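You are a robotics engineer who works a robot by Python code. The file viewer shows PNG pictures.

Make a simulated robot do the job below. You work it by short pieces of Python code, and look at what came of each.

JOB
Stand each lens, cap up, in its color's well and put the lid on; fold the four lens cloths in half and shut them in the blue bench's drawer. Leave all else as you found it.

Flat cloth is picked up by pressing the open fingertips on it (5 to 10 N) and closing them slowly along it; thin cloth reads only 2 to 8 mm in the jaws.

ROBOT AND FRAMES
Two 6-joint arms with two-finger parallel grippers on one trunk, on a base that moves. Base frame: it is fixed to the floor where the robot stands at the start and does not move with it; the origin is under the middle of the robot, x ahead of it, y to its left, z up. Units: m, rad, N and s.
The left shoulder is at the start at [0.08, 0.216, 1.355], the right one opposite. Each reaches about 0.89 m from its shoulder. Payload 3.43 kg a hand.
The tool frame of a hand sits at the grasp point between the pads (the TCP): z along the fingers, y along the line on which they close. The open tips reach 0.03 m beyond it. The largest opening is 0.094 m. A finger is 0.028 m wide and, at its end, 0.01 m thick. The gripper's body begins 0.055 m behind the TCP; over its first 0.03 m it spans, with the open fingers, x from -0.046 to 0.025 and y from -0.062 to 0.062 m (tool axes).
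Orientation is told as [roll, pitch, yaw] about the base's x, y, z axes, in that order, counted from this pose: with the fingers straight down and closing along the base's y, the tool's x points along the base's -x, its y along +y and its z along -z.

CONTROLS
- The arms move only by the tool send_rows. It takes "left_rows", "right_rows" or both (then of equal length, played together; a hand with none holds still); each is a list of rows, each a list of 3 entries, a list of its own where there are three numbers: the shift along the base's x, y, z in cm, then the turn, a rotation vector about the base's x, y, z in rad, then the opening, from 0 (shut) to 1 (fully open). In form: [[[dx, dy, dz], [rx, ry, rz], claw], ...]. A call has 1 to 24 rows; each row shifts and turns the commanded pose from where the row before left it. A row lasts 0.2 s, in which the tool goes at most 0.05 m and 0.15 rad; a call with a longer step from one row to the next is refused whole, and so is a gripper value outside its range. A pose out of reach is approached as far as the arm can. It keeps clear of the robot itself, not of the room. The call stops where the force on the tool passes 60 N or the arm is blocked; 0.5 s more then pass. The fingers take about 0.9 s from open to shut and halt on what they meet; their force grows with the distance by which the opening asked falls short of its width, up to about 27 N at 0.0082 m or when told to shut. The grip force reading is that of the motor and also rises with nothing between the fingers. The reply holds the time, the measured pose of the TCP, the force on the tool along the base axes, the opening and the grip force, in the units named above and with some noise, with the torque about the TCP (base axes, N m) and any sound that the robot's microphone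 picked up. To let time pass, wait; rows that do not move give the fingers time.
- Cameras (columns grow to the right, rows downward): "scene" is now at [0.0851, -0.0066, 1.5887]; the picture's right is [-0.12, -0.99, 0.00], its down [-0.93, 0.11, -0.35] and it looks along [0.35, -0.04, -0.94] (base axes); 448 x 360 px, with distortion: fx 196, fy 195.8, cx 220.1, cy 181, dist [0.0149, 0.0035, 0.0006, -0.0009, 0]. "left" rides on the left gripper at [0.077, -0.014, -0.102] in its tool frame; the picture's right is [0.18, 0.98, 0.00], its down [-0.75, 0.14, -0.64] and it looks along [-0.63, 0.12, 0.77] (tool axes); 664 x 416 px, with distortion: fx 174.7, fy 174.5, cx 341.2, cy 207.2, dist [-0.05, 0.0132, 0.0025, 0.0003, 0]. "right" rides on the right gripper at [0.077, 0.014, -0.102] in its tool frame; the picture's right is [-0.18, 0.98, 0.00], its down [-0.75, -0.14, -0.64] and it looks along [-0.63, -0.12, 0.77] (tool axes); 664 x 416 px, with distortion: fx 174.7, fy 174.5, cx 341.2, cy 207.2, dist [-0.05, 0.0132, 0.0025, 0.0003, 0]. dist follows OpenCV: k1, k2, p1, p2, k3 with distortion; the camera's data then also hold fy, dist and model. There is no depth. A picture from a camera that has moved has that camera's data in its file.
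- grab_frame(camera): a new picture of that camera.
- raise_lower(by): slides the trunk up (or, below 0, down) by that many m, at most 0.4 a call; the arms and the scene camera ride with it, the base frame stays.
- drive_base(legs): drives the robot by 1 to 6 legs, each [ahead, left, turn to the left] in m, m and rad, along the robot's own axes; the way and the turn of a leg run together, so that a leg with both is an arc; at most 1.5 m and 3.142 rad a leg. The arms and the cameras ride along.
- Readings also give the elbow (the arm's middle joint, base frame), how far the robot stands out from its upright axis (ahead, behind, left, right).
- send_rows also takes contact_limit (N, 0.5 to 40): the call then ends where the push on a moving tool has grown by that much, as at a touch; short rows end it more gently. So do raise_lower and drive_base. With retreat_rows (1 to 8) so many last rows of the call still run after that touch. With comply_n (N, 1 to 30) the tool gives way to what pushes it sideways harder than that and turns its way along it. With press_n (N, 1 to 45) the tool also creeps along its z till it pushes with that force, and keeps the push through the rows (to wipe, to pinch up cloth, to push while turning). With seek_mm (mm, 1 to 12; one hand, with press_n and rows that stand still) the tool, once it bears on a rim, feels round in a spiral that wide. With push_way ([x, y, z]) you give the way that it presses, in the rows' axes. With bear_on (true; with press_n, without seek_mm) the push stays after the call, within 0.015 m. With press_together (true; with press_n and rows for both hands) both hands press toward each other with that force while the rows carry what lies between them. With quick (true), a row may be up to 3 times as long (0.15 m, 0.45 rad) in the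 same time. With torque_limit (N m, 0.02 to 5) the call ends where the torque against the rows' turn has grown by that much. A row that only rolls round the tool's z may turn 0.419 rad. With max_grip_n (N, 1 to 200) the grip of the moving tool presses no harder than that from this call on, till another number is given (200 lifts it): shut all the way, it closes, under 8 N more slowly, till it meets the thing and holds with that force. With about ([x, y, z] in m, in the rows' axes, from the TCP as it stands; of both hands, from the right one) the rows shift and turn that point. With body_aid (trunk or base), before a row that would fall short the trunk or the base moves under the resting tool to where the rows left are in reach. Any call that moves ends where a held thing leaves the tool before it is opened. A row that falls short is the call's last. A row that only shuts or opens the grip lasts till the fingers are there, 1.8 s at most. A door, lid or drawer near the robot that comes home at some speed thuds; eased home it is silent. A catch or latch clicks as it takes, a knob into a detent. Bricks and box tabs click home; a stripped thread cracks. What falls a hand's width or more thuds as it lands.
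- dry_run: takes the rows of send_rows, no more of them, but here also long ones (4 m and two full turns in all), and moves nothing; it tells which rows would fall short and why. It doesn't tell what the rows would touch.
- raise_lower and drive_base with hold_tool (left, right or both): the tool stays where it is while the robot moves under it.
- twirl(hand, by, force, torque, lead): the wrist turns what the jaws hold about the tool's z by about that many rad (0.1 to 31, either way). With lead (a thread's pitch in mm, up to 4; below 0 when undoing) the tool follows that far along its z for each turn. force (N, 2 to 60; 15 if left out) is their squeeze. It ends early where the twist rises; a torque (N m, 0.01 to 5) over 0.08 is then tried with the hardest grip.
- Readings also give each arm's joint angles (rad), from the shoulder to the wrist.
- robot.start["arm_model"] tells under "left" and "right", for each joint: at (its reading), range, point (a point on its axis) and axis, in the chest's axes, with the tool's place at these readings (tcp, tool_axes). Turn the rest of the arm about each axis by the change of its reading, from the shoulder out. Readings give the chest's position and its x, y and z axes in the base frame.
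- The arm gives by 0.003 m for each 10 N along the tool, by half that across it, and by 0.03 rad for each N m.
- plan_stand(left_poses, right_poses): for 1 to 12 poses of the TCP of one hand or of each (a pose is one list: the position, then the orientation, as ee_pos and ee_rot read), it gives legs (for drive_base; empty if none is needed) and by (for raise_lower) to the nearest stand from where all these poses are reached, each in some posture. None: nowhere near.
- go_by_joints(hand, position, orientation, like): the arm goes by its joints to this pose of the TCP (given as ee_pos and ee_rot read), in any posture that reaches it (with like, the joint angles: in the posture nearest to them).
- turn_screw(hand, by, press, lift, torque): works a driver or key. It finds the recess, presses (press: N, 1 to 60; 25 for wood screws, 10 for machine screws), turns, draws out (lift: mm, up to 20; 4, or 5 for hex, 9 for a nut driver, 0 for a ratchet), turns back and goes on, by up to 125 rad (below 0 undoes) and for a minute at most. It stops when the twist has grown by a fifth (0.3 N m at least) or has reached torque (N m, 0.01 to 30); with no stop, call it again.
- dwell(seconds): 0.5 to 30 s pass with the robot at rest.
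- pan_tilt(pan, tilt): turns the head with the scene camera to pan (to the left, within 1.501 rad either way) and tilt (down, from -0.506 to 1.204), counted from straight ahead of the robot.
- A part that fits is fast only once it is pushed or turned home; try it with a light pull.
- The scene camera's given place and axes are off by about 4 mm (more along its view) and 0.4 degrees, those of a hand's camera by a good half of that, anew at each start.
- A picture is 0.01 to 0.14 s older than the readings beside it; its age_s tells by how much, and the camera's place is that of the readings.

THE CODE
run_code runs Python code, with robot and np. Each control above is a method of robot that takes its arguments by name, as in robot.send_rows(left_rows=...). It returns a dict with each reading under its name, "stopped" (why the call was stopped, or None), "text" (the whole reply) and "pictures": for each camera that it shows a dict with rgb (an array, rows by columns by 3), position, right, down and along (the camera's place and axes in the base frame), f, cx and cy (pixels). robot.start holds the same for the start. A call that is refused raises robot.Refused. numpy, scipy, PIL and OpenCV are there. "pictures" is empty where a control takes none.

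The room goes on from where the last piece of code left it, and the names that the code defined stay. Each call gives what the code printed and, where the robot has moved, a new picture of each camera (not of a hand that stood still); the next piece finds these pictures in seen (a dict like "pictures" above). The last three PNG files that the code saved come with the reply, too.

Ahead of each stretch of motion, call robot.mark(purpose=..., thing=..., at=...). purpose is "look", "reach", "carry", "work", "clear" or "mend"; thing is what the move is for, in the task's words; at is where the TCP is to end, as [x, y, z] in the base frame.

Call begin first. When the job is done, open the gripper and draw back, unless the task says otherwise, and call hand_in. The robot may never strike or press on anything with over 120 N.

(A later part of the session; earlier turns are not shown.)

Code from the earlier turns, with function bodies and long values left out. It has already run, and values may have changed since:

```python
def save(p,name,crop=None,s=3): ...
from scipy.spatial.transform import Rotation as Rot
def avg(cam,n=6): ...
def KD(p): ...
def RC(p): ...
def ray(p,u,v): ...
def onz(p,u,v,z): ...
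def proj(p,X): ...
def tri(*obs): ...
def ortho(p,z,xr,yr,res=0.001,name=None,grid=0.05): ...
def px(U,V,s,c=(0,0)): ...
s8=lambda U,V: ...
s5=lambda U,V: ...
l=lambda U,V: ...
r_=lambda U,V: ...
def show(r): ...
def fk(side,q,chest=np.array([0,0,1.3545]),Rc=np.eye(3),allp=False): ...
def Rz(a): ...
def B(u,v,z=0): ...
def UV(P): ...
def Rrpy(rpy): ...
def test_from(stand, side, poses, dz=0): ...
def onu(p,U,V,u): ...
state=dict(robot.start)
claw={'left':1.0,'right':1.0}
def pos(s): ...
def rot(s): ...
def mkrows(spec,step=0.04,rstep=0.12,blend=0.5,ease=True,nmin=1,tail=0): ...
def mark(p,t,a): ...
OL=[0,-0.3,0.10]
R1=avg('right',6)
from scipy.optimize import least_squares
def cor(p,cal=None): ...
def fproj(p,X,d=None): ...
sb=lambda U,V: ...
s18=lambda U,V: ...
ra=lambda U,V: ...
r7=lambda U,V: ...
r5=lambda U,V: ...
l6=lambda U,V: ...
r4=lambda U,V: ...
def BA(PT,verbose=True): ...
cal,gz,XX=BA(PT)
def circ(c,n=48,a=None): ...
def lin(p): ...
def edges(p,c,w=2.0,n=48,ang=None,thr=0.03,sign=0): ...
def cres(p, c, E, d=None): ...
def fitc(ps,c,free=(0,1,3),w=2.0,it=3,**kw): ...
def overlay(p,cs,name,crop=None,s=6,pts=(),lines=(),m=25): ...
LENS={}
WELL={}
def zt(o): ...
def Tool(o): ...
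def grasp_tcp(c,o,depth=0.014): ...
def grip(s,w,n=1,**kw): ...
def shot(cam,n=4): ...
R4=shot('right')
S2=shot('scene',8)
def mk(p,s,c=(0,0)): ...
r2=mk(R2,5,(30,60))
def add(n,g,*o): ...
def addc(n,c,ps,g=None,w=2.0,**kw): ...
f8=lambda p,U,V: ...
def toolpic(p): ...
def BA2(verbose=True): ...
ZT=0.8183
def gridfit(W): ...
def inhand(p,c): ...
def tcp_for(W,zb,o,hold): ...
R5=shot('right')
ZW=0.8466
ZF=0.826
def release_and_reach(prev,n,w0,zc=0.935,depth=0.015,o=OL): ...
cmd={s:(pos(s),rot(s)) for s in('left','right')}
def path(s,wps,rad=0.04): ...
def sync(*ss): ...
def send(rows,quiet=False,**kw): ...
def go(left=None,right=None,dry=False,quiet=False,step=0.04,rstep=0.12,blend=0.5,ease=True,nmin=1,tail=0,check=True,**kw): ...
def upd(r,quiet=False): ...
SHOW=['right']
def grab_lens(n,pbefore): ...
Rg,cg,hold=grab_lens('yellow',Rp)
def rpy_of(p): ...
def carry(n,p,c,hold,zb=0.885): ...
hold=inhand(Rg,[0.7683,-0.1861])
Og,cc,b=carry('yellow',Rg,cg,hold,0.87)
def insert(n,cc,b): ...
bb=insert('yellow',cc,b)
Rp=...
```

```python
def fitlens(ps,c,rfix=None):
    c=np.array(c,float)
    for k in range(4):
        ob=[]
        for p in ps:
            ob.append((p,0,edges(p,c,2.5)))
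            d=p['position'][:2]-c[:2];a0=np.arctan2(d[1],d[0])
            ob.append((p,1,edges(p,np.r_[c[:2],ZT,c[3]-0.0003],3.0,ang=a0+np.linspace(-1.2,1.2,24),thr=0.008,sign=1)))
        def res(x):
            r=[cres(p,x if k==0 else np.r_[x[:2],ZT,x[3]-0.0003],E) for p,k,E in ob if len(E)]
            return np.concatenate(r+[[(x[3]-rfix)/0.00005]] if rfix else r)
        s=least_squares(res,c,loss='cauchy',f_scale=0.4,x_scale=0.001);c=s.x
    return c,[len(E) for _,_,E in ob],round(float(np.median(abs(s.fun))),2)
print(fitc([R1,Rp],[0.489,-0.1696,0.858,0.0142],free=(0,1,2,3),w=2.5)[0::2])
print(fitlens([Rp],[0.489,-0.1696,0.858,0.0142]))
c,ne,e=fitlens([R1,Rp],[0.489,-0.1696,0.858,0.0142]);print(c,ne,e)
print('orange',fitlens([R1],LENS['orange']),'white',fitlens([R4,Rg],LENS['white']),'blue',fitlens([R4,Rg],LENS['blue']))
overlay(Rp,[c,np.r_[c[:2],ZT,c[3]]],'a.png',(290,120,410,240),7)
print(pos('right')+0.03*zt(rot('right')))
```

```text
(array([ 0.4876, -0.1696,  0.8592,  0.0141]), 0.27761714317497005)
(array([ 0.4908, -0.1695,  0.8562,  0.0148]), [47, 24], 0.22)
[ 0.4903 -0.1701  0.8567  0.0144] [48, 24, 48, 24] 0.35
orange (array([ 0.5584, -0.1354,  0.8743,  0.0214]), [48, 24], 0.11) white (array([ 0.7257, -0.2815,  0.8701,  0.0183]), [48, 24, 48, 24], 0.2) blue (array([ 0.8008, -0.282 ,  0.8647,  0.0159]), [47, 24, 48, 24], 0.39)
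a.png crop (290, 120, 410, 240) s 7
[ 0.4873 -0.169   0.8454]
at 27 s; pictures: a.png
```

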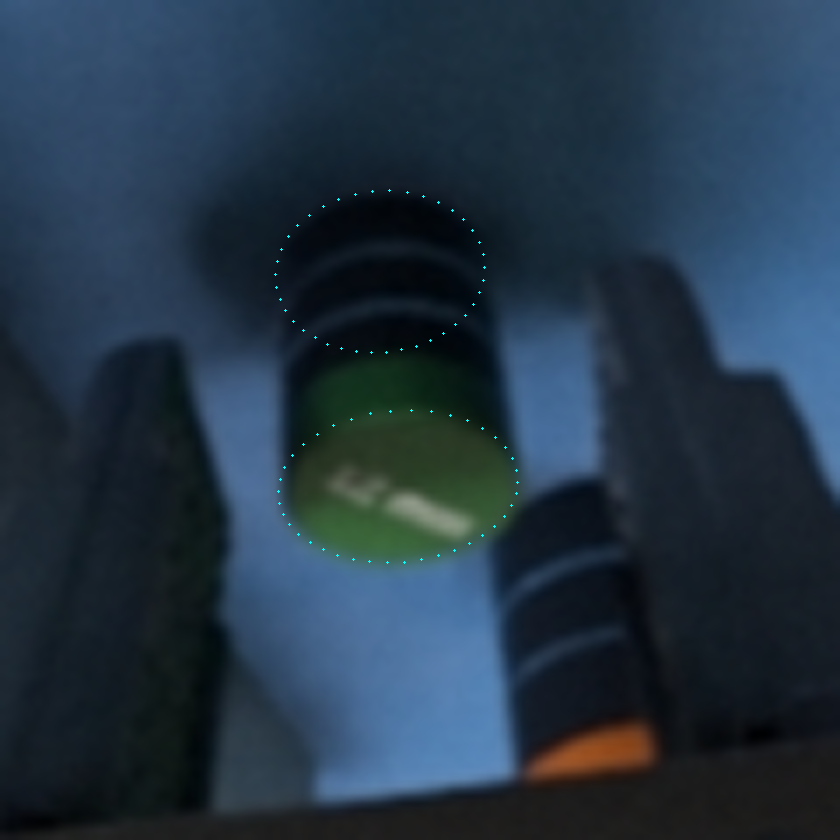

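```python
LENS['green']=c
LENS['orange']=fitlens([R1],LENS['orange'])[0];LENS['white']=fitlens([R4,Rg],LENS['white'])[0];LENS['blue']=fitlens([R4,Rg],LENS['blue'])[0]
def grab_lens(n,pb):
    grip('right',0);w=state['right_width'];p=shot('right')
    cb,ne,e=fitlens([pb],LENS[n]);print('before',cb,ne,e)
    c2,ne,e=fitlens([p],cb,rfix=cb[3]);print('after',c2,ne,e)
    h=inhand(p,(cb+c2)/2);print('hold',h);h[1]=0
    overlay(p,[c2,np.r_[c2[:2],ZT,c2[3]]],'a.png',(290,120,410,240),6)
    return p,c2,h
Rg,cg,hold=grab_lens('green',Rp)
if abs(state['right_width']-2*cg[3])<0.004: Og,cc,b=carry('green',Rg,cg,hold,0.89)
```

```text
t 28.2 stopped: None
   right [ 0.4786 -0.17    0.8746] uv [ 0.4493 -0.2369] rot [0.0, -0.298, 0.098] F [-0.9, 1.0, -1.3] w 0.0281 g 16.0
before [ 0.4909 -0.1695  0.8562  0.0148] [47, 24] 0.21
after [ 0.4911 -0.1691  0.8562  0.0148] [43, 24] 0.21
hold [ 0.0047 -0.0005  0.0575]
a.png crop (290, 120, 410, 240) s 6
t 32.3 stopped: None
   right [ 0.9246 -0.2342  0.9081] uv [ 0.8814 -0.3645] rot [0.0, -0.298, 0.098] F [0.7, 1.0, -3.4] w 0.0281 g 15.3
bottom [ 0.9369 -0.233   0.8518] well fit [ 0.9378 -0.2333  0.8466  0.0234] 38 0.10795276133727696 need [ 0.8571 -0.3362] model [ 0.9012 -0.8135]
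b.png crop (290, 100, 410, 220) s 7
at 32 s; pictures: scene, right, a.png, b.png
```

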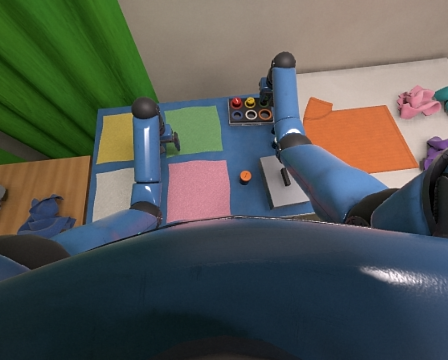

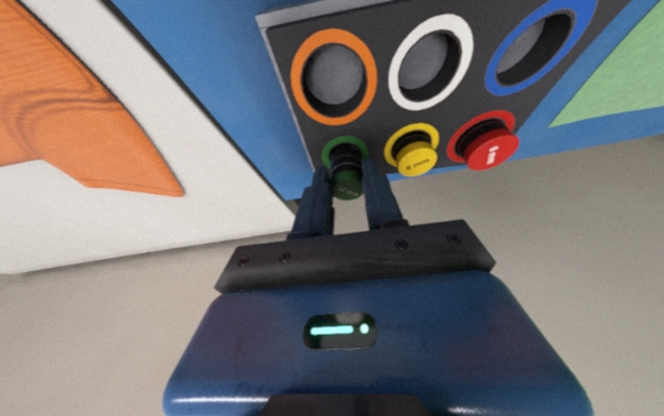

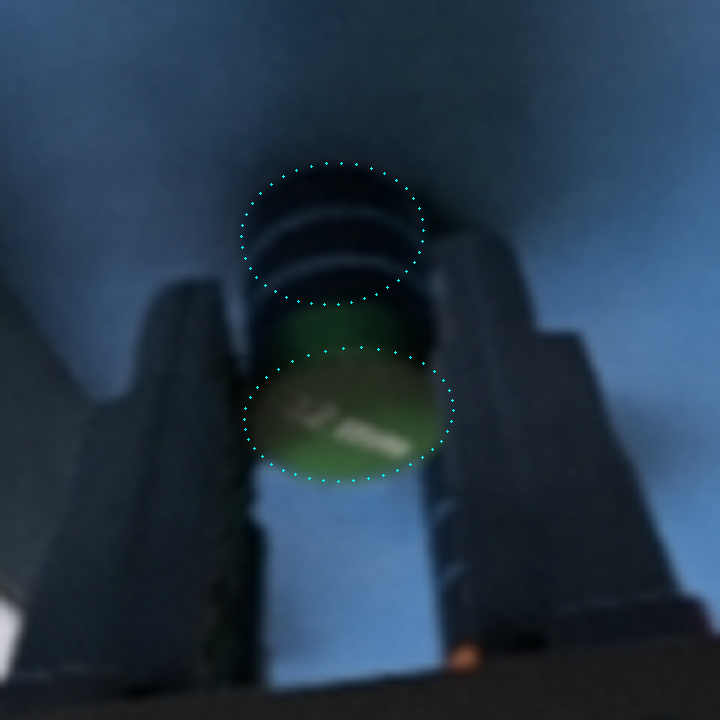

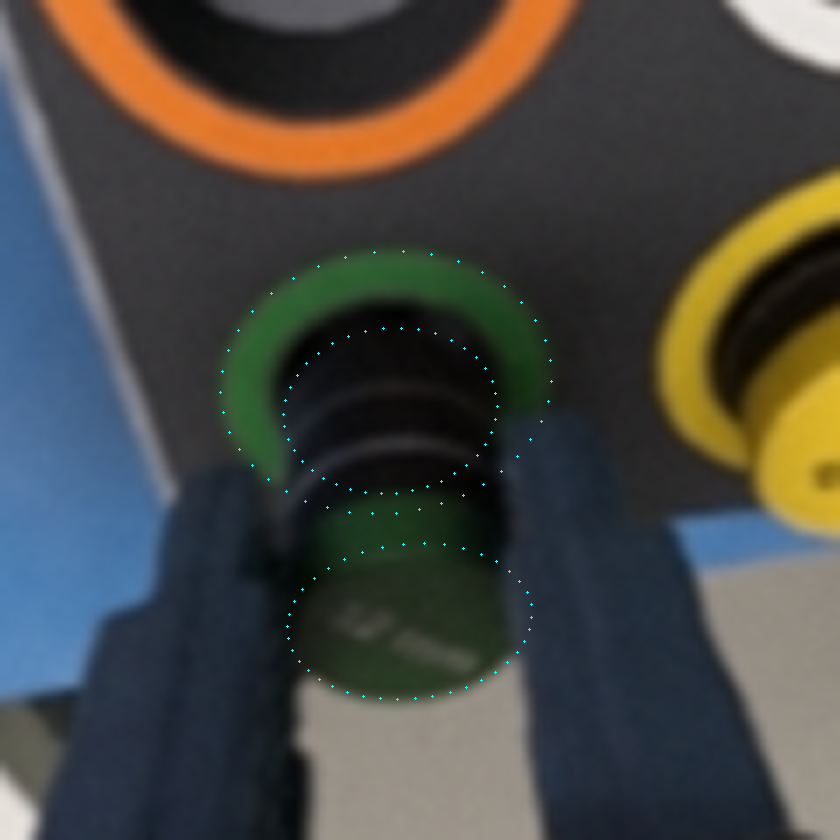

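```python
def insert(n,cc,b):
    d=np.r_[cc[:2]-b[:2],0];d[0]-=0.0005;P,R=cmd['right']
    r=go(right=[(P+d+[0,0,-0.002],R),(P+d+[0,0,ZF-0.0012-b[2]],R)],step=0.006,blend=0.1,ease=False,contact_limit=6)
    bb=pos('right')+Tool(rot('right'))@hold;print('bottom',bb);return bb
def next_lens(prev,n,zb,depth=0.017,zc=0.93):
    global hold,Og,cc,b,Rp,Rg,cg
    bb=insert(prev,cc,b)
    if bb[2]>0.8285: print('NOT SEATED');return
    Rp=release_and_reach(prev,n,state['right_width']-0.002,zc=zc,depth=depth)
    c,ne,e=fitlens([Rp],LENS[n]);off=Rp['T'].T@(c[:3]-[0,0,0.008]-Rp['tcp']);print('lens in tool',off,ne,e)
    if abs(off[0])>0.007 or abs(off[1])>0.004: print('OFF');return
    Rg,cg,hold=grab_lens(n,Rp)
    if abs(state['right_width']-2*cg[3])<0.004: Og,cc,b=carry(n,Rg,cg,hold,zb)
next_lens('green','blue',0.878)
```

```text
t 33.9 stopped: None
   right [ 0.9257 -0.2349  0.8827] uv [ 0.8824 -0.3653] rot [0.0, -0.302, 0.098] F [1.3, -0.3, 2.1] w 0.0281 g 15.4
bottom [ 0.9383 -0.2337  0.8265]
t 34.8 stopped: None
   right [ 0.9246 -0.2349  0.881 ] uv [ 0.8813 -0.3652] rot [0.0, -0.302, 0.096] F [0.6, 0.3, -0.5] w 0.0402 g 0.2
t 36.9 stopped: None
   right [ 0.7928 -0.2819  0.8755] uv [ 0.7441 -0.3928] rot [0.0, -0.304, 0.1] F [1.6, -0.2, -1.2] w 0.0523 g 0.1
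err [-0.0012  0.0008 -0.0009]
blue [ 0.8001 -0.2797  0.8647  0.0159] 0.29677804376579053 shift [-0.6198  2.2664]
a.png crop (270, 110, 430, 245) s 6
lens in tool [-0.0013  0.0011  0.0198] [47, 24] 0.21
t 38.4 stopped: None
   right [ 0.7929 -0.2819  0.8756] uv [ 0.7442 -0.3928] rot [0.0, -0.302, 0.1] F [2.1, -0.4, -1.3] w 0.0304 g 15.5
before [ 0.7998 -0.2801  0.865   0.0156] [47, 24] 0.21
after [ 0.7998 -0.2807  0.8653  0.0156] [36, 24] 0.21
hold [0.0104 0.0008 0.0568]
a.png crop (290, 120, 410, 240) s 6
t 40.6 stopped: None
   right [ 0.8592 -0.1095  0.9097] uv [ 0.8346 -0.2317] rot [0.002, -0.3, 0.098] F [0.9, 1.5, -3.2] w 0.0304 g 15.9
bottom [ 0.866  -0.1087  0.8524] well fit [ 0.8675 -0.1093  0.8466  0.0242] 40 0.10694803925442155 need [ 1.4209 -0.5422] model [ 0.8371 -0.3921]
b.png crop (290, 100, 410, 220) s 7
at 41 s; pictures: scene, right, a.png, b.png
```

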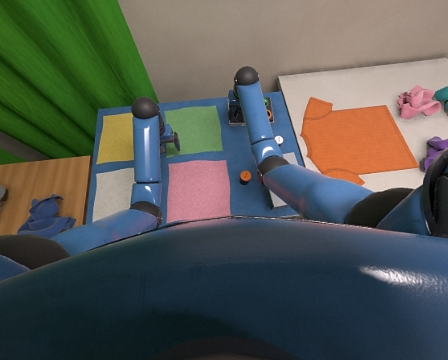

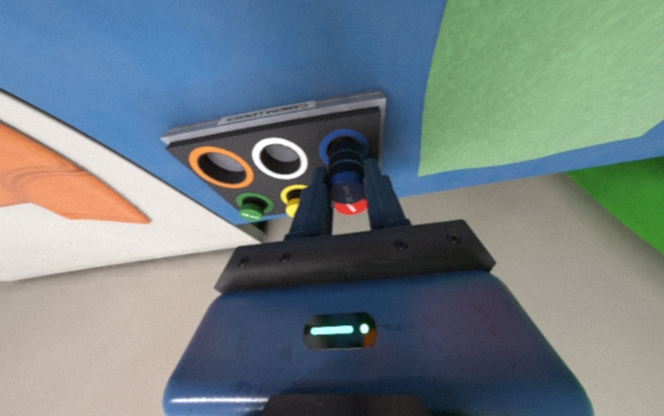

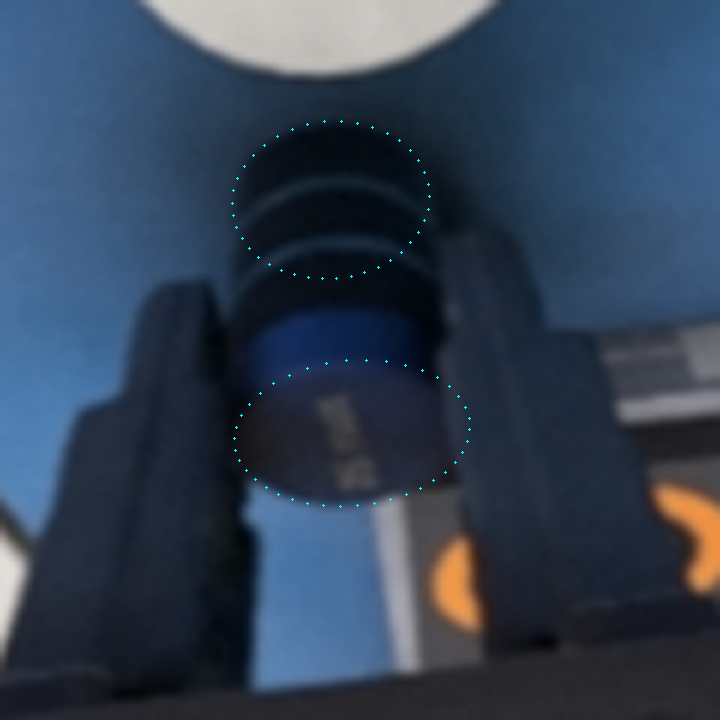

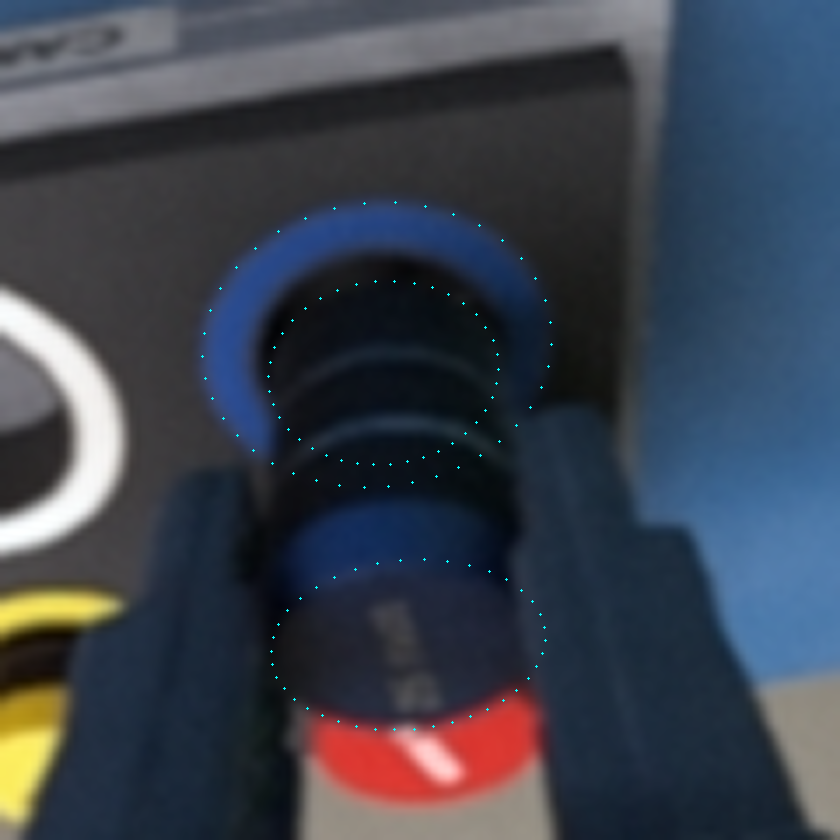

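```python
next_lens('blue','white',0.875,depth=0.019)
```

```text
t 42.5 stopped: stopped in row 5 (right hand): the force on the tool changed by as much as was asked; the commanded pose now lies on the row's line, as far along as the tool got
  * stopped in row 5 (right hand): the force on the tool changed by as much as was asked; the commanded pose now lies on the row's line, as far along as the tool got
   right [ 0.8604 -0.1097  0.8834] uv [ 0.8358 -0.232 ] rot [0.0, -0.307, 0.099] F [3.8, -1.9, -3.3] w 0.03 g 16.4
bottom [ 0.8677 -0.109   0.8261]
t 43.3 stopped: None
   right [ 0.8594 -0.1096  0.8834] uv [ 0.8348 -0.2318] rot [0.0, -0.305, 0.099] F [0.9, -1.2, -2.8] w 0.0421 g 0.1
t 45.8 stopped: None
   right [ 0.7187 -0.2826  0.8799] uv [ 0.6707 -0.3828] rot [-0.003, -0.297, 0.103] F [0.0, 0.4, -1.1] w 0.0554 g 0.1
err [-0.0002 -0.0004  0.0002]
white [ 0.7245 -0.2797  0.8701  0.0183] 0.33058640800789063 shift [-1.1435  1.7912]
a.png crop (270, 110, 430, 245) s 6
lens in tool [-0.0012  0.0023  0.0198] [48, 24] 0.28
t 46.9 stopped: None
   right [ 0.718  -0.2825  0.8798] uv [ 0.67   -0.3826] rot [-0.003, -0.295, 0.103] F [0.0, -0.2, -0.3] w 0.0355 g 10.7
before [ 0.7254 -0.2797  0.8693  0.0181] [48, 24] 0.28
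after [ 0.7263 -0.2816  0.8705  0.0181] [48, 24] 0.32
hold [0.0102 0.0012 0.0612]
a.png crop (290, 120, 410, 240) s 6
t 49.2 stopped: None
   right [ 0.8618 -0.1741  0.9149] uv [ 0.8279 -0.296 ] rot [-0.003, -0.295, 0.103] F [2.8, -1.0, -3.1] w 0.0351 g 16.3
bottom [ 0.8698 -0.1735  0.8534] well fit [ 0.871  -0.1729  0.8466  0.0268] 40 0.09889484229768121 need [1.1888 0.532 ] model [0.5262 0.284 ]
b.png crop (290, 100, 410, 220) s 7
at 49 s; pictures: scene, right, a.png, b.png
```

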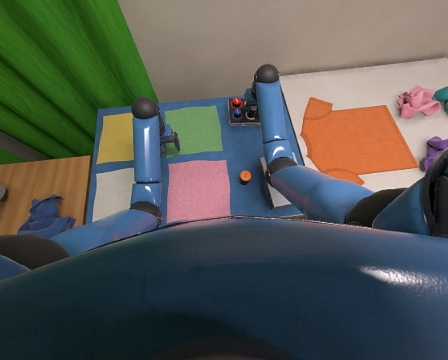

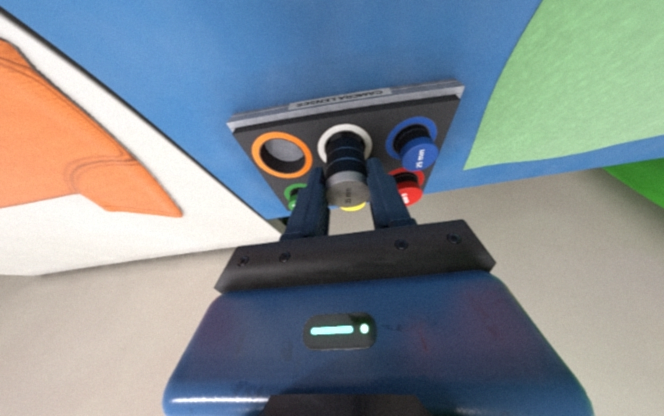

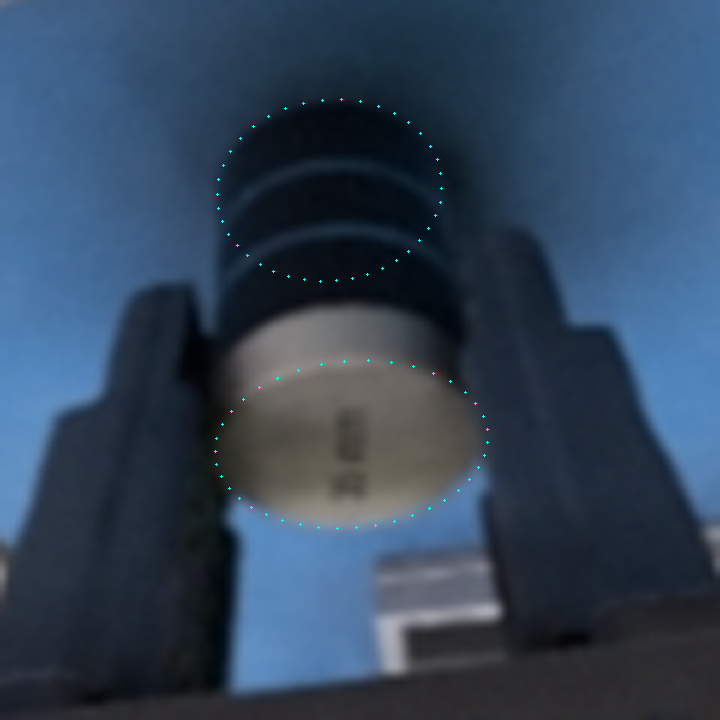

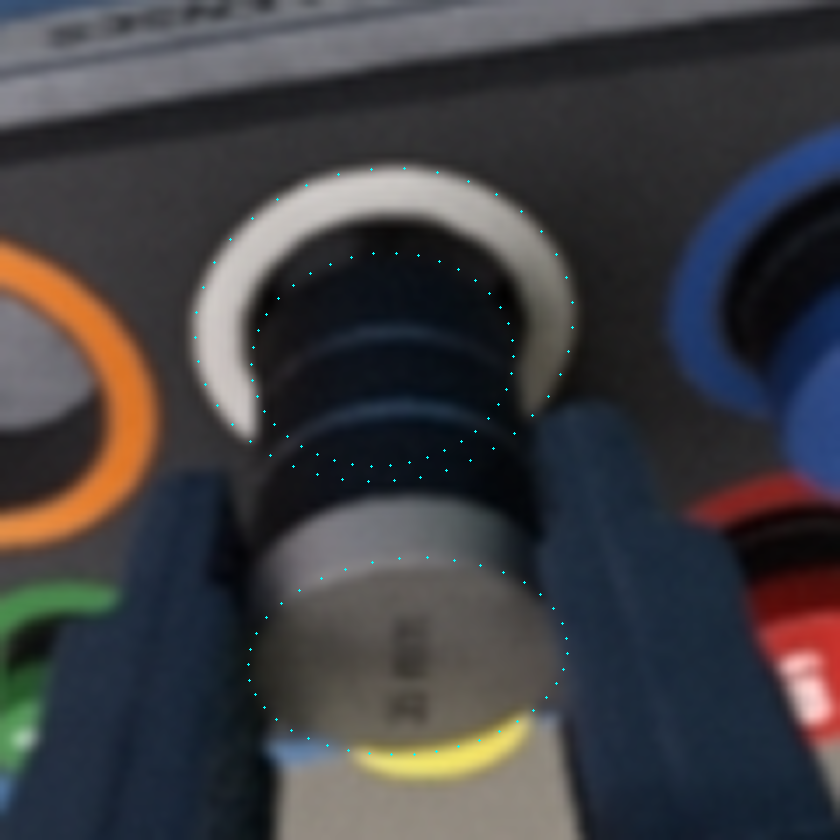

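```python
cc[0]-=0.0003
next_lens('white','orange',0.885,depth=0.02,zc=0.935)
```

```text
t 51.2 stopped: stopped in row 5 (right hand): the force on the tool changed by as much as was asked; the commanded pose now lies on the row's line, as far along as the tool got
  * stopped in row 5 (right hand): the force on the tool changed by as much as was asked; the commanded pose now lies on the row's line, as far along as the tool got
   right [ 0.8628 -0.1737  0.8879] uv [ 0.8289 -0.2957] rot [-0.003, -0.295, 0.103] F [-0.9, 1.2, -1.8] w 0.0351 g 15.0
bottom [ 0.8708 -0.1731  0.8264]
t 51.7 stopped: None
   right [ 0.8621 -0.1737  0.8876] uv [ 0.8283 -0.2956] rot [-0.003, -0.295, 0.103] F [-0.6, 1.5, -0.7] w 0.0472 g 0.0
t 54.8 stopped: None
   right [ 0.5509 -0.1359  0.8828] uv [ 0.5257 -0.2135] rot [-0.005, -0.295, 0.101] F [2.3, -0.3, -1.4] w 0.0612 g 0.0
err [-0.0008  0.0001 -0.0002]
orange [ 0.5588 -0.1346  0.8743  0.0214] 0.18189166929753037 shift [0.4049 0.7231]
a.png crop (270, 110, 430, 245) s 6
lens in tool [-0.0022  0.0007  0.0172] [48, 24] 0.19
t 56.2 stopped: None
   right [ 0.5514 -0.1358  0.8829] uv [ 0.5262 -0.2135] rot [-0.004, -0.295, 0.1] F [-0.4, 0.0, -1.5] w 0.0413 g 16.4
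before [ 0.5579 -0.1346  0.875   0.0212] [48, 24] 0.19
after [ 0.558  -0.1356  0.8748  0.0212] [46, 24] 0.3
hold [0.0124 0.0003 0.0637]
a.png crop (290, 120, 410, 240) s 6
t 59.5 stopped: None
   right [ 0.8663 -0.2382  0.9169] uv [ 0.8232 -0.3601] rot [-0.002, -0.295, 0.099] F [-0.3, 1.5, -1.9] w 0.0413 g 16.1
bottom [ 0.8729 -0.2377  0.8523] well fit [ 0.8737 -0.2366  0.8466  0.0298] 40 0.0901603024871637 need [0.7588 1.0752] model [0.87   0.4304]
b.png crop (290, 100, 410, 220) s 7
at 60 s; pictures: scene, right, a.png, b.png
```

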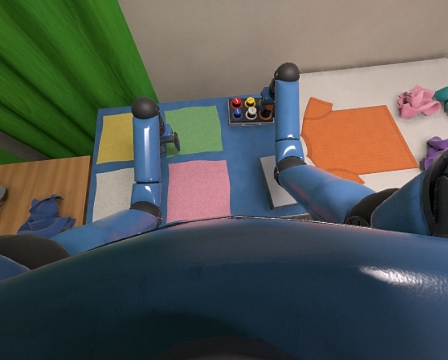

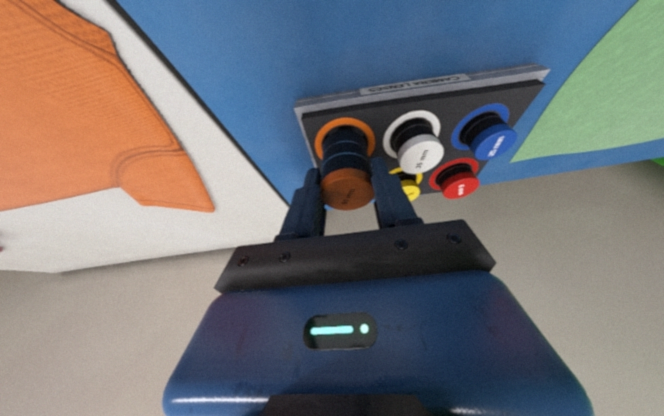

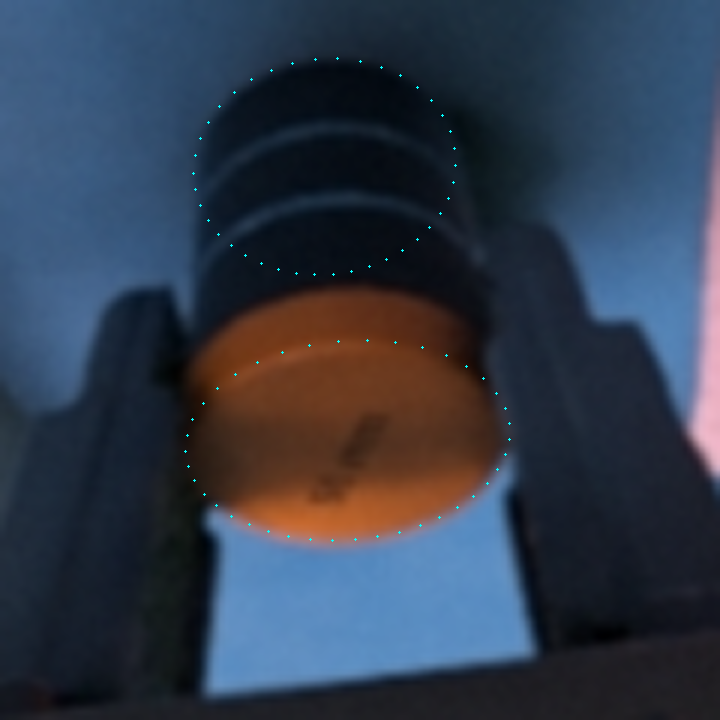

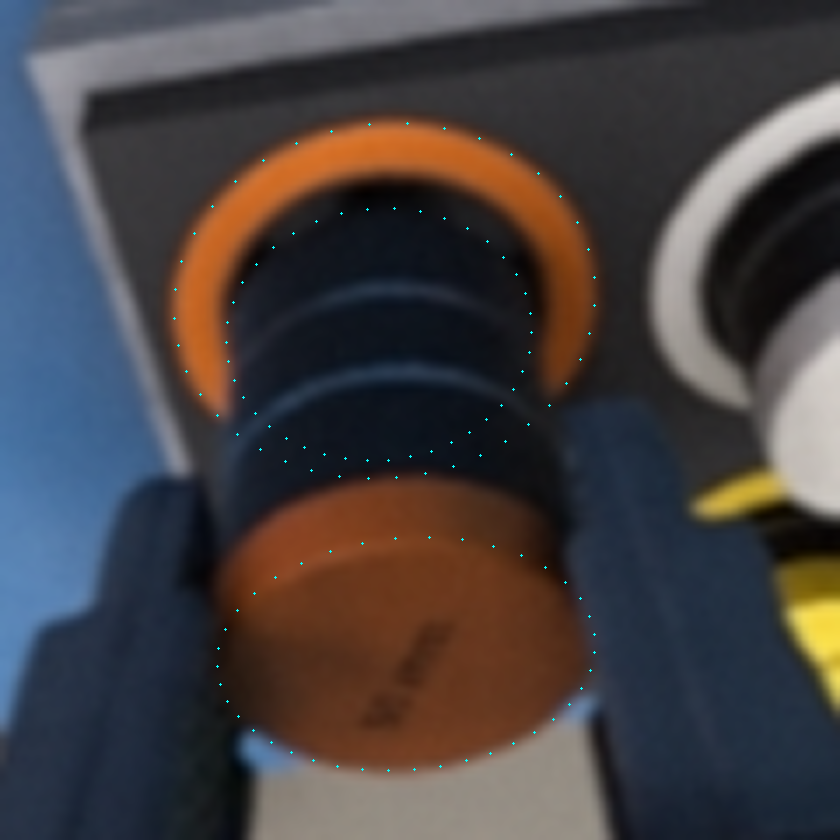

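```python
R6=shot('right')
bb=insert('orange',cc,b)
if bb[2]<0.8285:
    mark('clear','orange lens',pos('right')+[0,0,0.04]);grip('right',0.052)
R7=shot('right')
save(R6,'a.png',(280,50,570,220),5)
L3=shot('left');save(L3,'b.png',(0,170,180,300),8)
```

```text
t 61.4 stopped: stopped in row 5 (right hand): the force on the tool changed by as much as was asked; the commanded pose now lies on the row's line, as far along as the tool got
  * stopped in row 5 (right hand): the force on the tool changed by as much as was asked; the commanded pose now lies on the row's line, as far along as the tool got
   right [ 0.8671 -0.2367  0.8909] uv [ 0.8242 -0.3587] rot [-0.002, -0.3, 0.099] F [3.5, 0.1, -1.8] w 0.0413 g 16.3
bottom [ 0.874  -0.2361  0.8263]
t 62.0 stopped: None
   right [ 0.866  -0.2369  0.8916] uv [ 0.823  -0.3587] rot [-0.002, -0.291, 0.098] F [2.3, 0.0, -1.6] w 0.0523 g 0.0
at 62 s; pictures: scene, right, a.png, b.png
```

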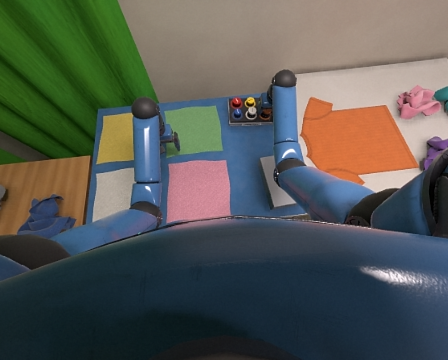

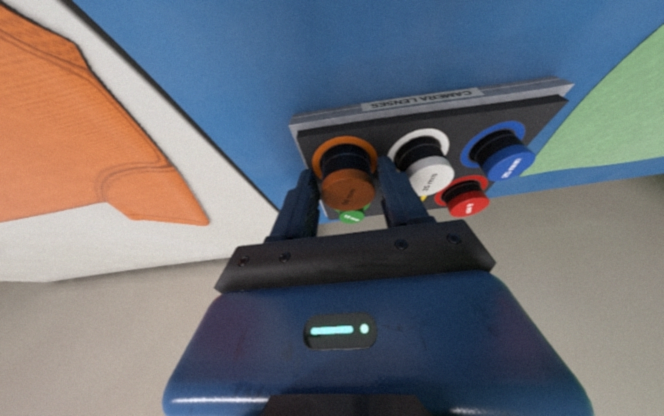

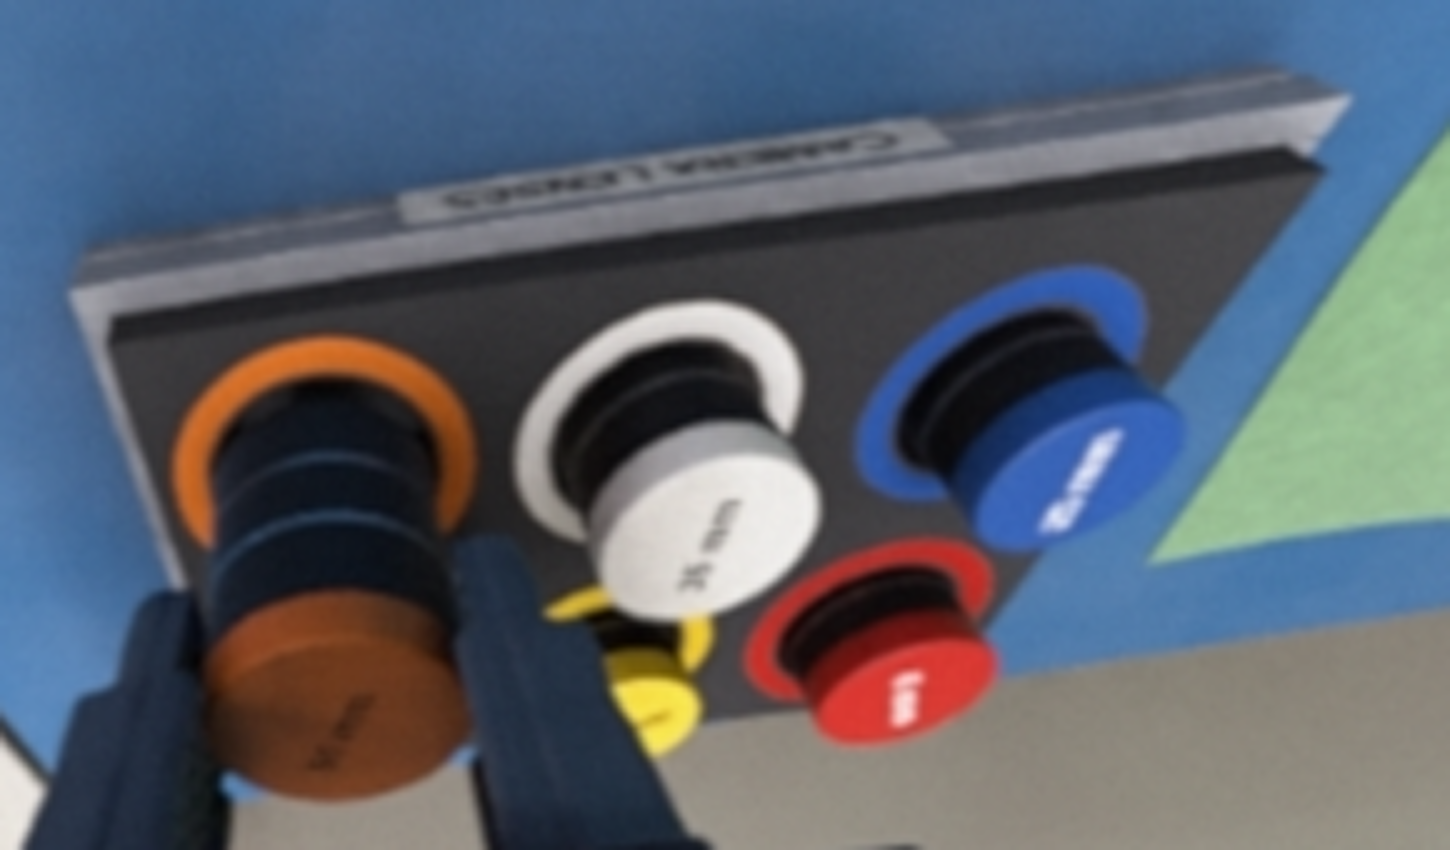

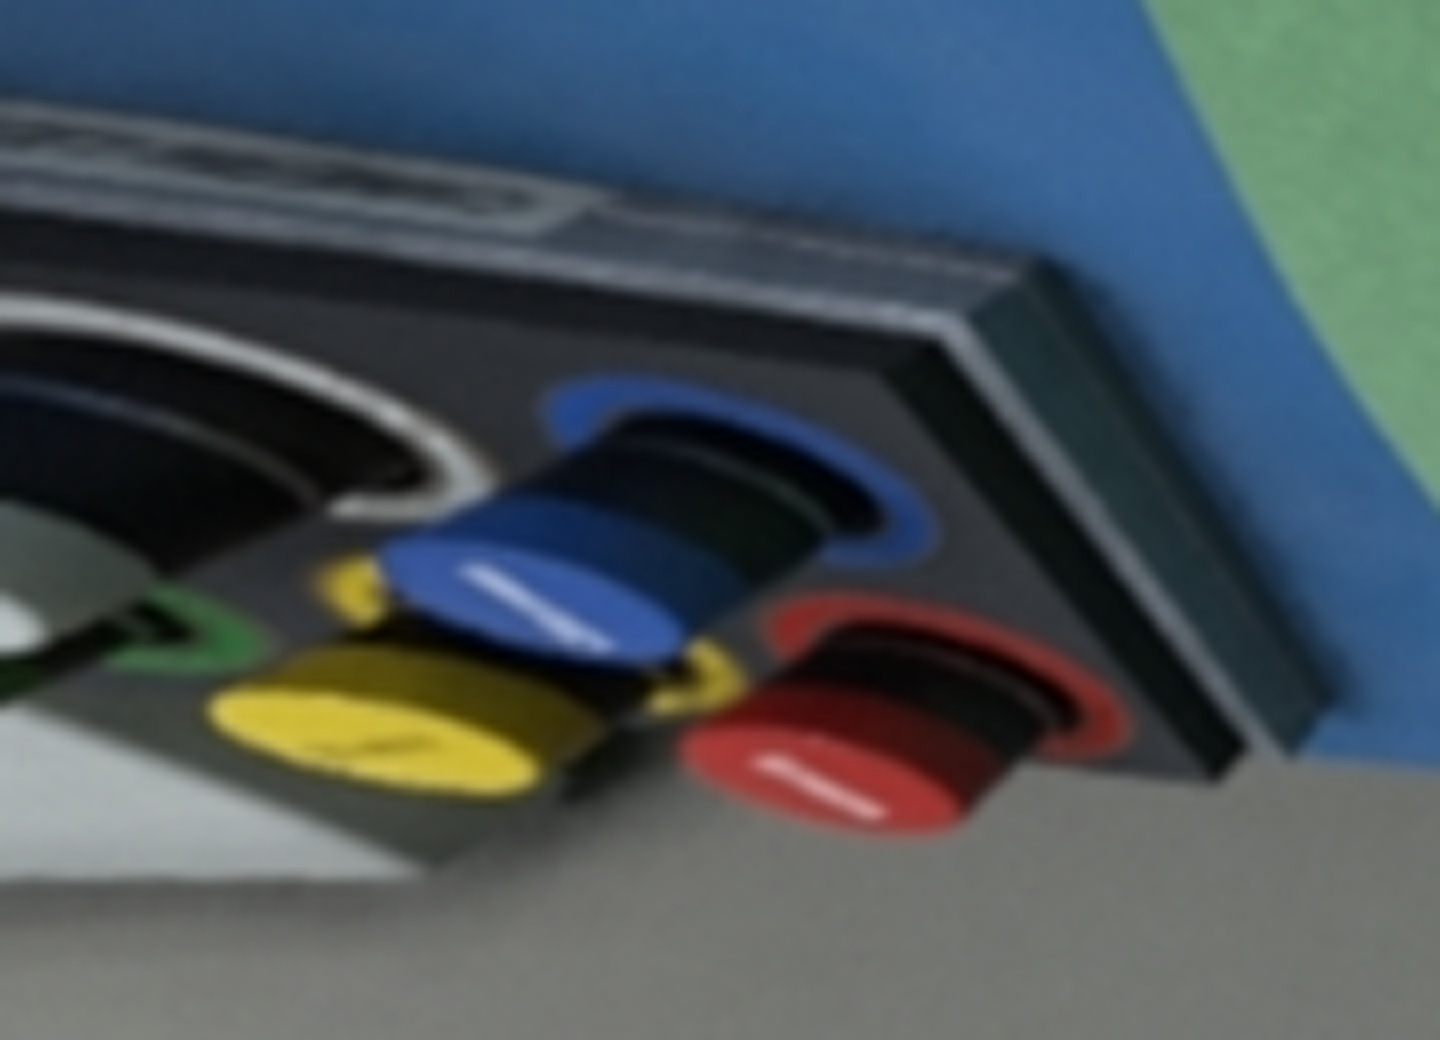

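```python
r6=mk(R6,5,(280,50));l3=mk(L3,8,(0,170));r5w=mk(R5,4,(30,0))
def T_(*o): return tri(*[(cor(p),u,v) for p,u,v in o])
def Z_(o,z): return onz(cor(o[0]),o[1],o[2],z)
print('ledge NL',T_(r6(1355,95),l3(960,316)));print('foam NL top',T_(r6(1327,169),l3(877,372)));print('foam NL bot',T_(r6(1286,143),l3(938,338)));print('tray NL bot',T_(r6(1290,66),l3(1042,252)))
print('ledge NR',T_(r6(69,291),r5w(54,138)),'foam NR',T_(r6(108,343),r5w(100,213)))
F=np.array([Z_(r6(1327,169),ZW),Z_(r6(108,343),ZW),Z_(r5w(100,213),ZW),Z_(r5w(750,757),ZW),Z_(l3(1215,783),ZW),Z_(l3(877,372),ZW)])
Ct=np.array([0.9026,-0.1713,0]);yt=0.0537
print('foam in tray frame',(F-Ct)@Rz(yt))
Ld=np.array([Z_(r6(1355,95),0.838),Z_(r6(69,291),0.838),Z_(r5w(54,138),0.838),Z_(l3(1292,760),0.838),Z_(l3(960,316),0.838)])
print('ledge',(Ld-Ct)@Rz(yt))
LC=np.array([XX[n] for n in('lidtNL','lidtNR','lidtFR','lidtFL')]);Cl=LC.mean(0)
e1=(LC[3]+LC[2]-LC[0]-LC[1])/2;e2=(LC[0]+LC[3]-LC[1]-LC[2])/2
print('lid',Cl,np.linalg.norm(e1),np.linalg.norm(e2),np.arctan2(e1[1],e1[0]),np.arctan2(-e2[0],e2[1]))
yl=(np.arctan2(e1[1],e1[0])*2+np.arctan2(-e2[0],e2[1]))/3
def box(C,yaw,hx,hy,z0,z1):
    c=[np.r_[C[:2],0]+Rz(yaw)@[a*hx,b*hy,0] for a,b in((-1,1),(-1,-1),(1,-1),(1,1),(-1,1))]
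    return [[p+[0,0,z] for p in c] for z in(z0,z1)]+[[p+[0,0,z0],p+[0,0,z1]] for p in c[:4]]
print('handle near top',T_(r5(783,748),r2(712,1027)),T_(r5(822,757),r2(752,1030)))
hl=box(Cl,yl,0.04,0.009,0.8733,0.893)+box(Cl,yl,0.1028,0.0713,ZT,0.8733)
overlay(R1,[],'a.png',(80,90,300,260),6,lines=hl)
overlay(S2,[],'b.png',(250,140,330,220),10,lines=hl)
```

```text
ledge NL (array([ 0.8248, -0.0706,  0.8367]), [0.00010930219570824379, 0.00010930219570820677])
foam NL top (array([ 0.8306, -0.0761,  0.8464]), [0.00016566693041905085, 0.00016566693041934494])
foam NL bot (array([ 0.8307, -0.0758,  0.8371]), [0.00029918565032795093, 0.00029918565032751356])
tray NL bot (array([ 0.8242, -0.0707,  0.8218]), [0.0012131750137652608, 0.0012131750137651613])
ledge NR (array([ 0.836 , -0.2781,  0.8367]), [5.19625047443676e-05, 5.196250474425948e-05]) foam NR (array([ 0.8409, -0.2716,  0.8474]), [0.0005074163164120582, 0.0005074163164120645])
foam in tray frame [[-0.0667  0.0989  0.8466]
 [-0.0671 -0.0968  0.8466]
 [-0.0665 -0.0983  0.8466]
 [ 0.0643 -0.098   0.8466]
 [ 0.0634  0.0992  0.8466]
 [-0.0673  0.0993  0.8466]]
ledge [[-0.0728  0.1035  0.838 ]
 [-0.0728 -0.1027  0.838 ]
 [-0.0722 -0.1017  0.838 ]
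 [ 0.0657  0.1078  0.838 ]
 [-0.0741  0.1066  0.838 ]]
lid [ 0.5485 -0.2856  0.8733] 0.2053119492037614 0.14203634162628978 0.1923654526035133 0.1940417649435852
handle near top (array([ 0.5169, -0.2987,  0.8963]), [0.00010944911417298933, 0.000109449114173026]) (array([ 0.5221, -0.2932,  0.896 ]), [0.000655442787345948, 0.0006554427873458291])
a.png crop (80, 90, 300, 260) s 6
b.png crop (250, 140, 330, 220) s 10
at 62 s; pictures: a.png, b.png
```

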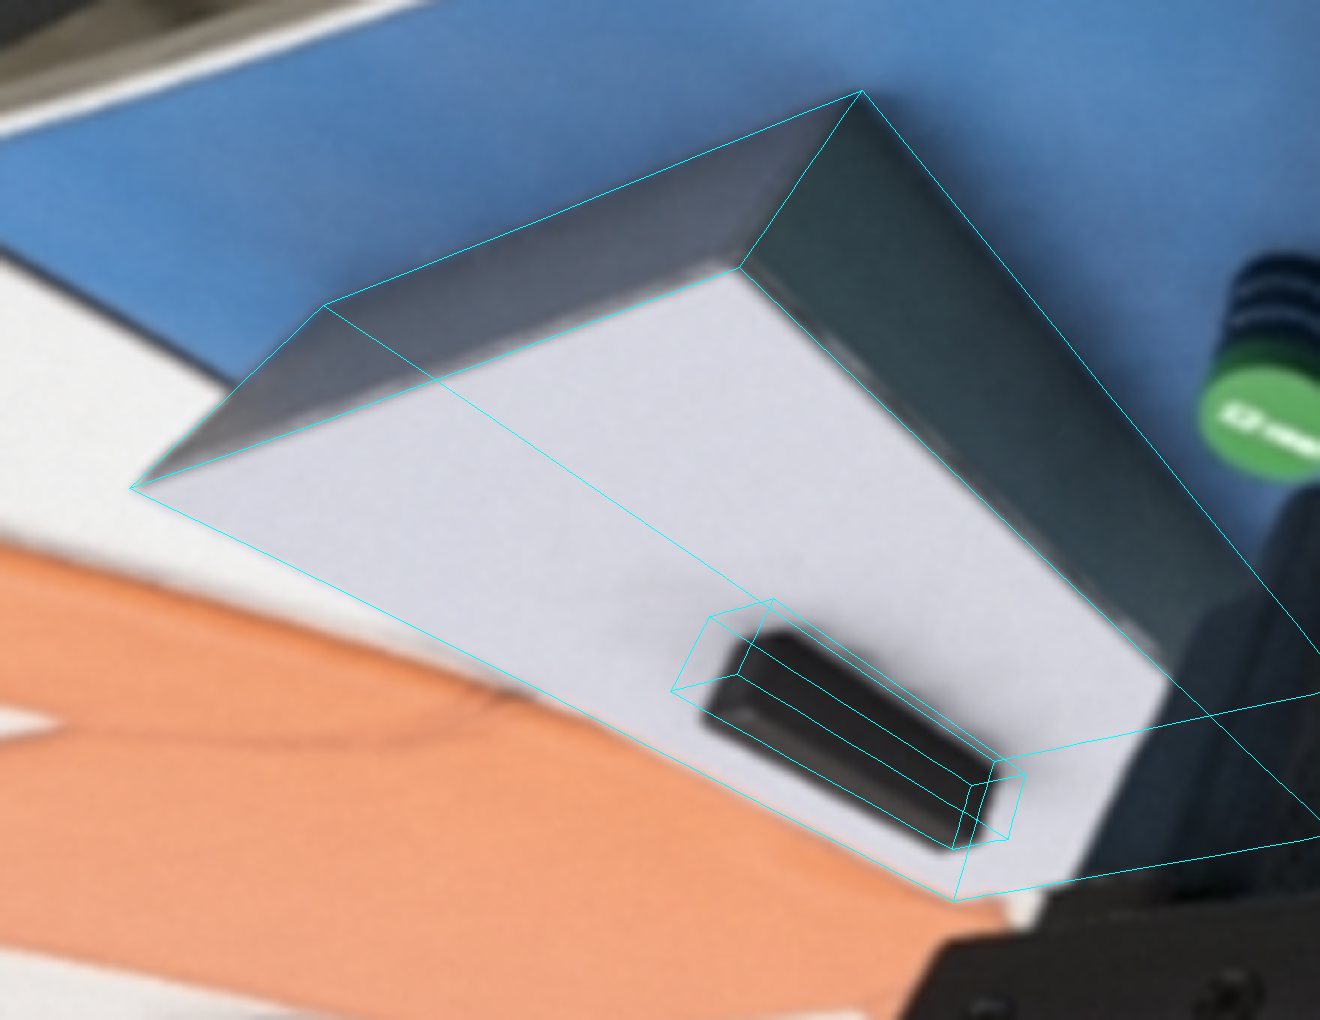

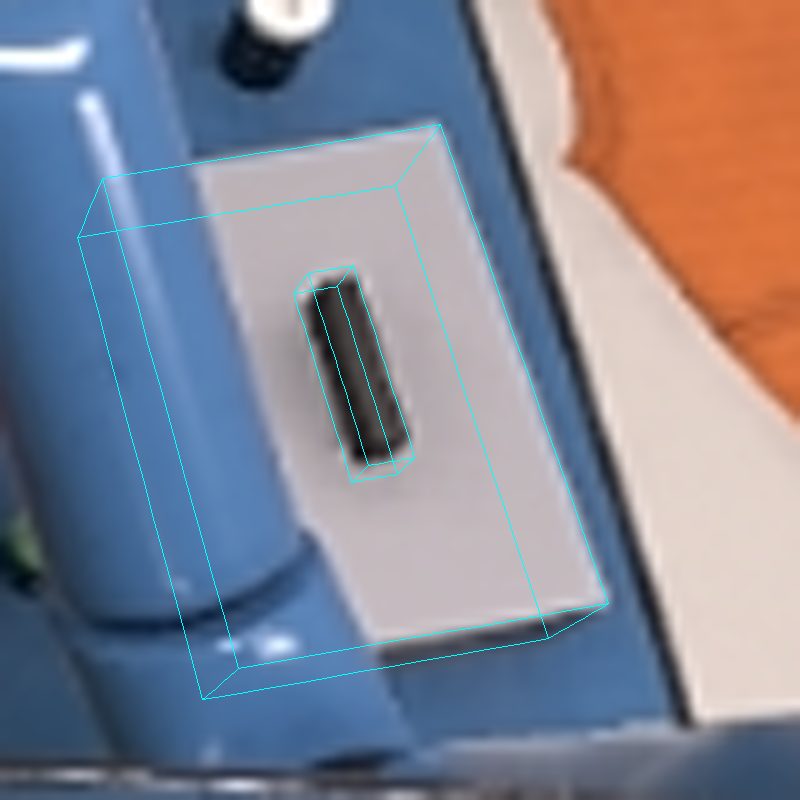

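```python
cur=(0.1802,-0.0443,0.1375);st=state
OLid=[0,-0.2,yl]
Gl=np.r_[Cl[:2],0.8733+0.0045+0.008]-0.022*zt(OLid);print(Gl)
dy=yt+np.pi/2-yl
offs=Gl-np.r_[Cl[:2],ZT]
def lidpose(c,zb,a): return (np.r_[c[:2],zb]+Rz(a)@offs,Rz(a)@Rrpy(OLid))
wps=[(np.r_[pos('right')[:2],0.95],OL,0.045),(np.r_[Gl[:2],0.95],OLid,0.04),(Gl,OLid,0.04)]
carryw=[lidpose(Cl+[0.005,0,0],ZT+0.025,0),lidpose([0.66,-0.245],0.875,dy*0.35),lidpose([0.77,-0.2],0.9,dy*0.8),lidpose(Ct,0.897,dy),lidpose(Ct,0.836,dy)]
def drylong(**spec):
    rows={}
    for s,w in spec.items():
        Ps,Rs,Cs=path(s,w)
        rows[s+'_rows']=[[list((Ps[i+1]-Ps[i])*100),list(Rot.from_matrix(Rs[i+1]@Rs[i].T).as_rotvec()),float(Cs[i+1])] for i in range(len(Ps)-1)]
    t=robot.dry_run(**rows)['text'];print(t);return 'every row is in reach' in t
if drylong(right=wps+carryw):
    mark('reach','lid',Gl)
    go(right=wps,step=0.035)
    R8=shot('right');S4=shot('scene',8)
    hl=box(Cl,yl,0.035,0.0075,0.8733,0.896)+box(Cl,yl,0.1028,0.0711,ZT,0.8733)
    overlay(R8,[],'a.png',(100,0,600,260),3,lines=hl)
    save(S4,'b.png',(215,85,290,135),12)
```

```text
[ 0.5443 -0.2864  0.9074]
right hand would fall short: row 5, 6, 7 (row 5: joint 5 at its end (1 is at the shoulder); short by 0.077 m and 0.314 rad; another posture of the arm reaches the last pose; with body_aid the robot looks for a place from which the rows are in reach)
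at 62 s; pictures: scene
```

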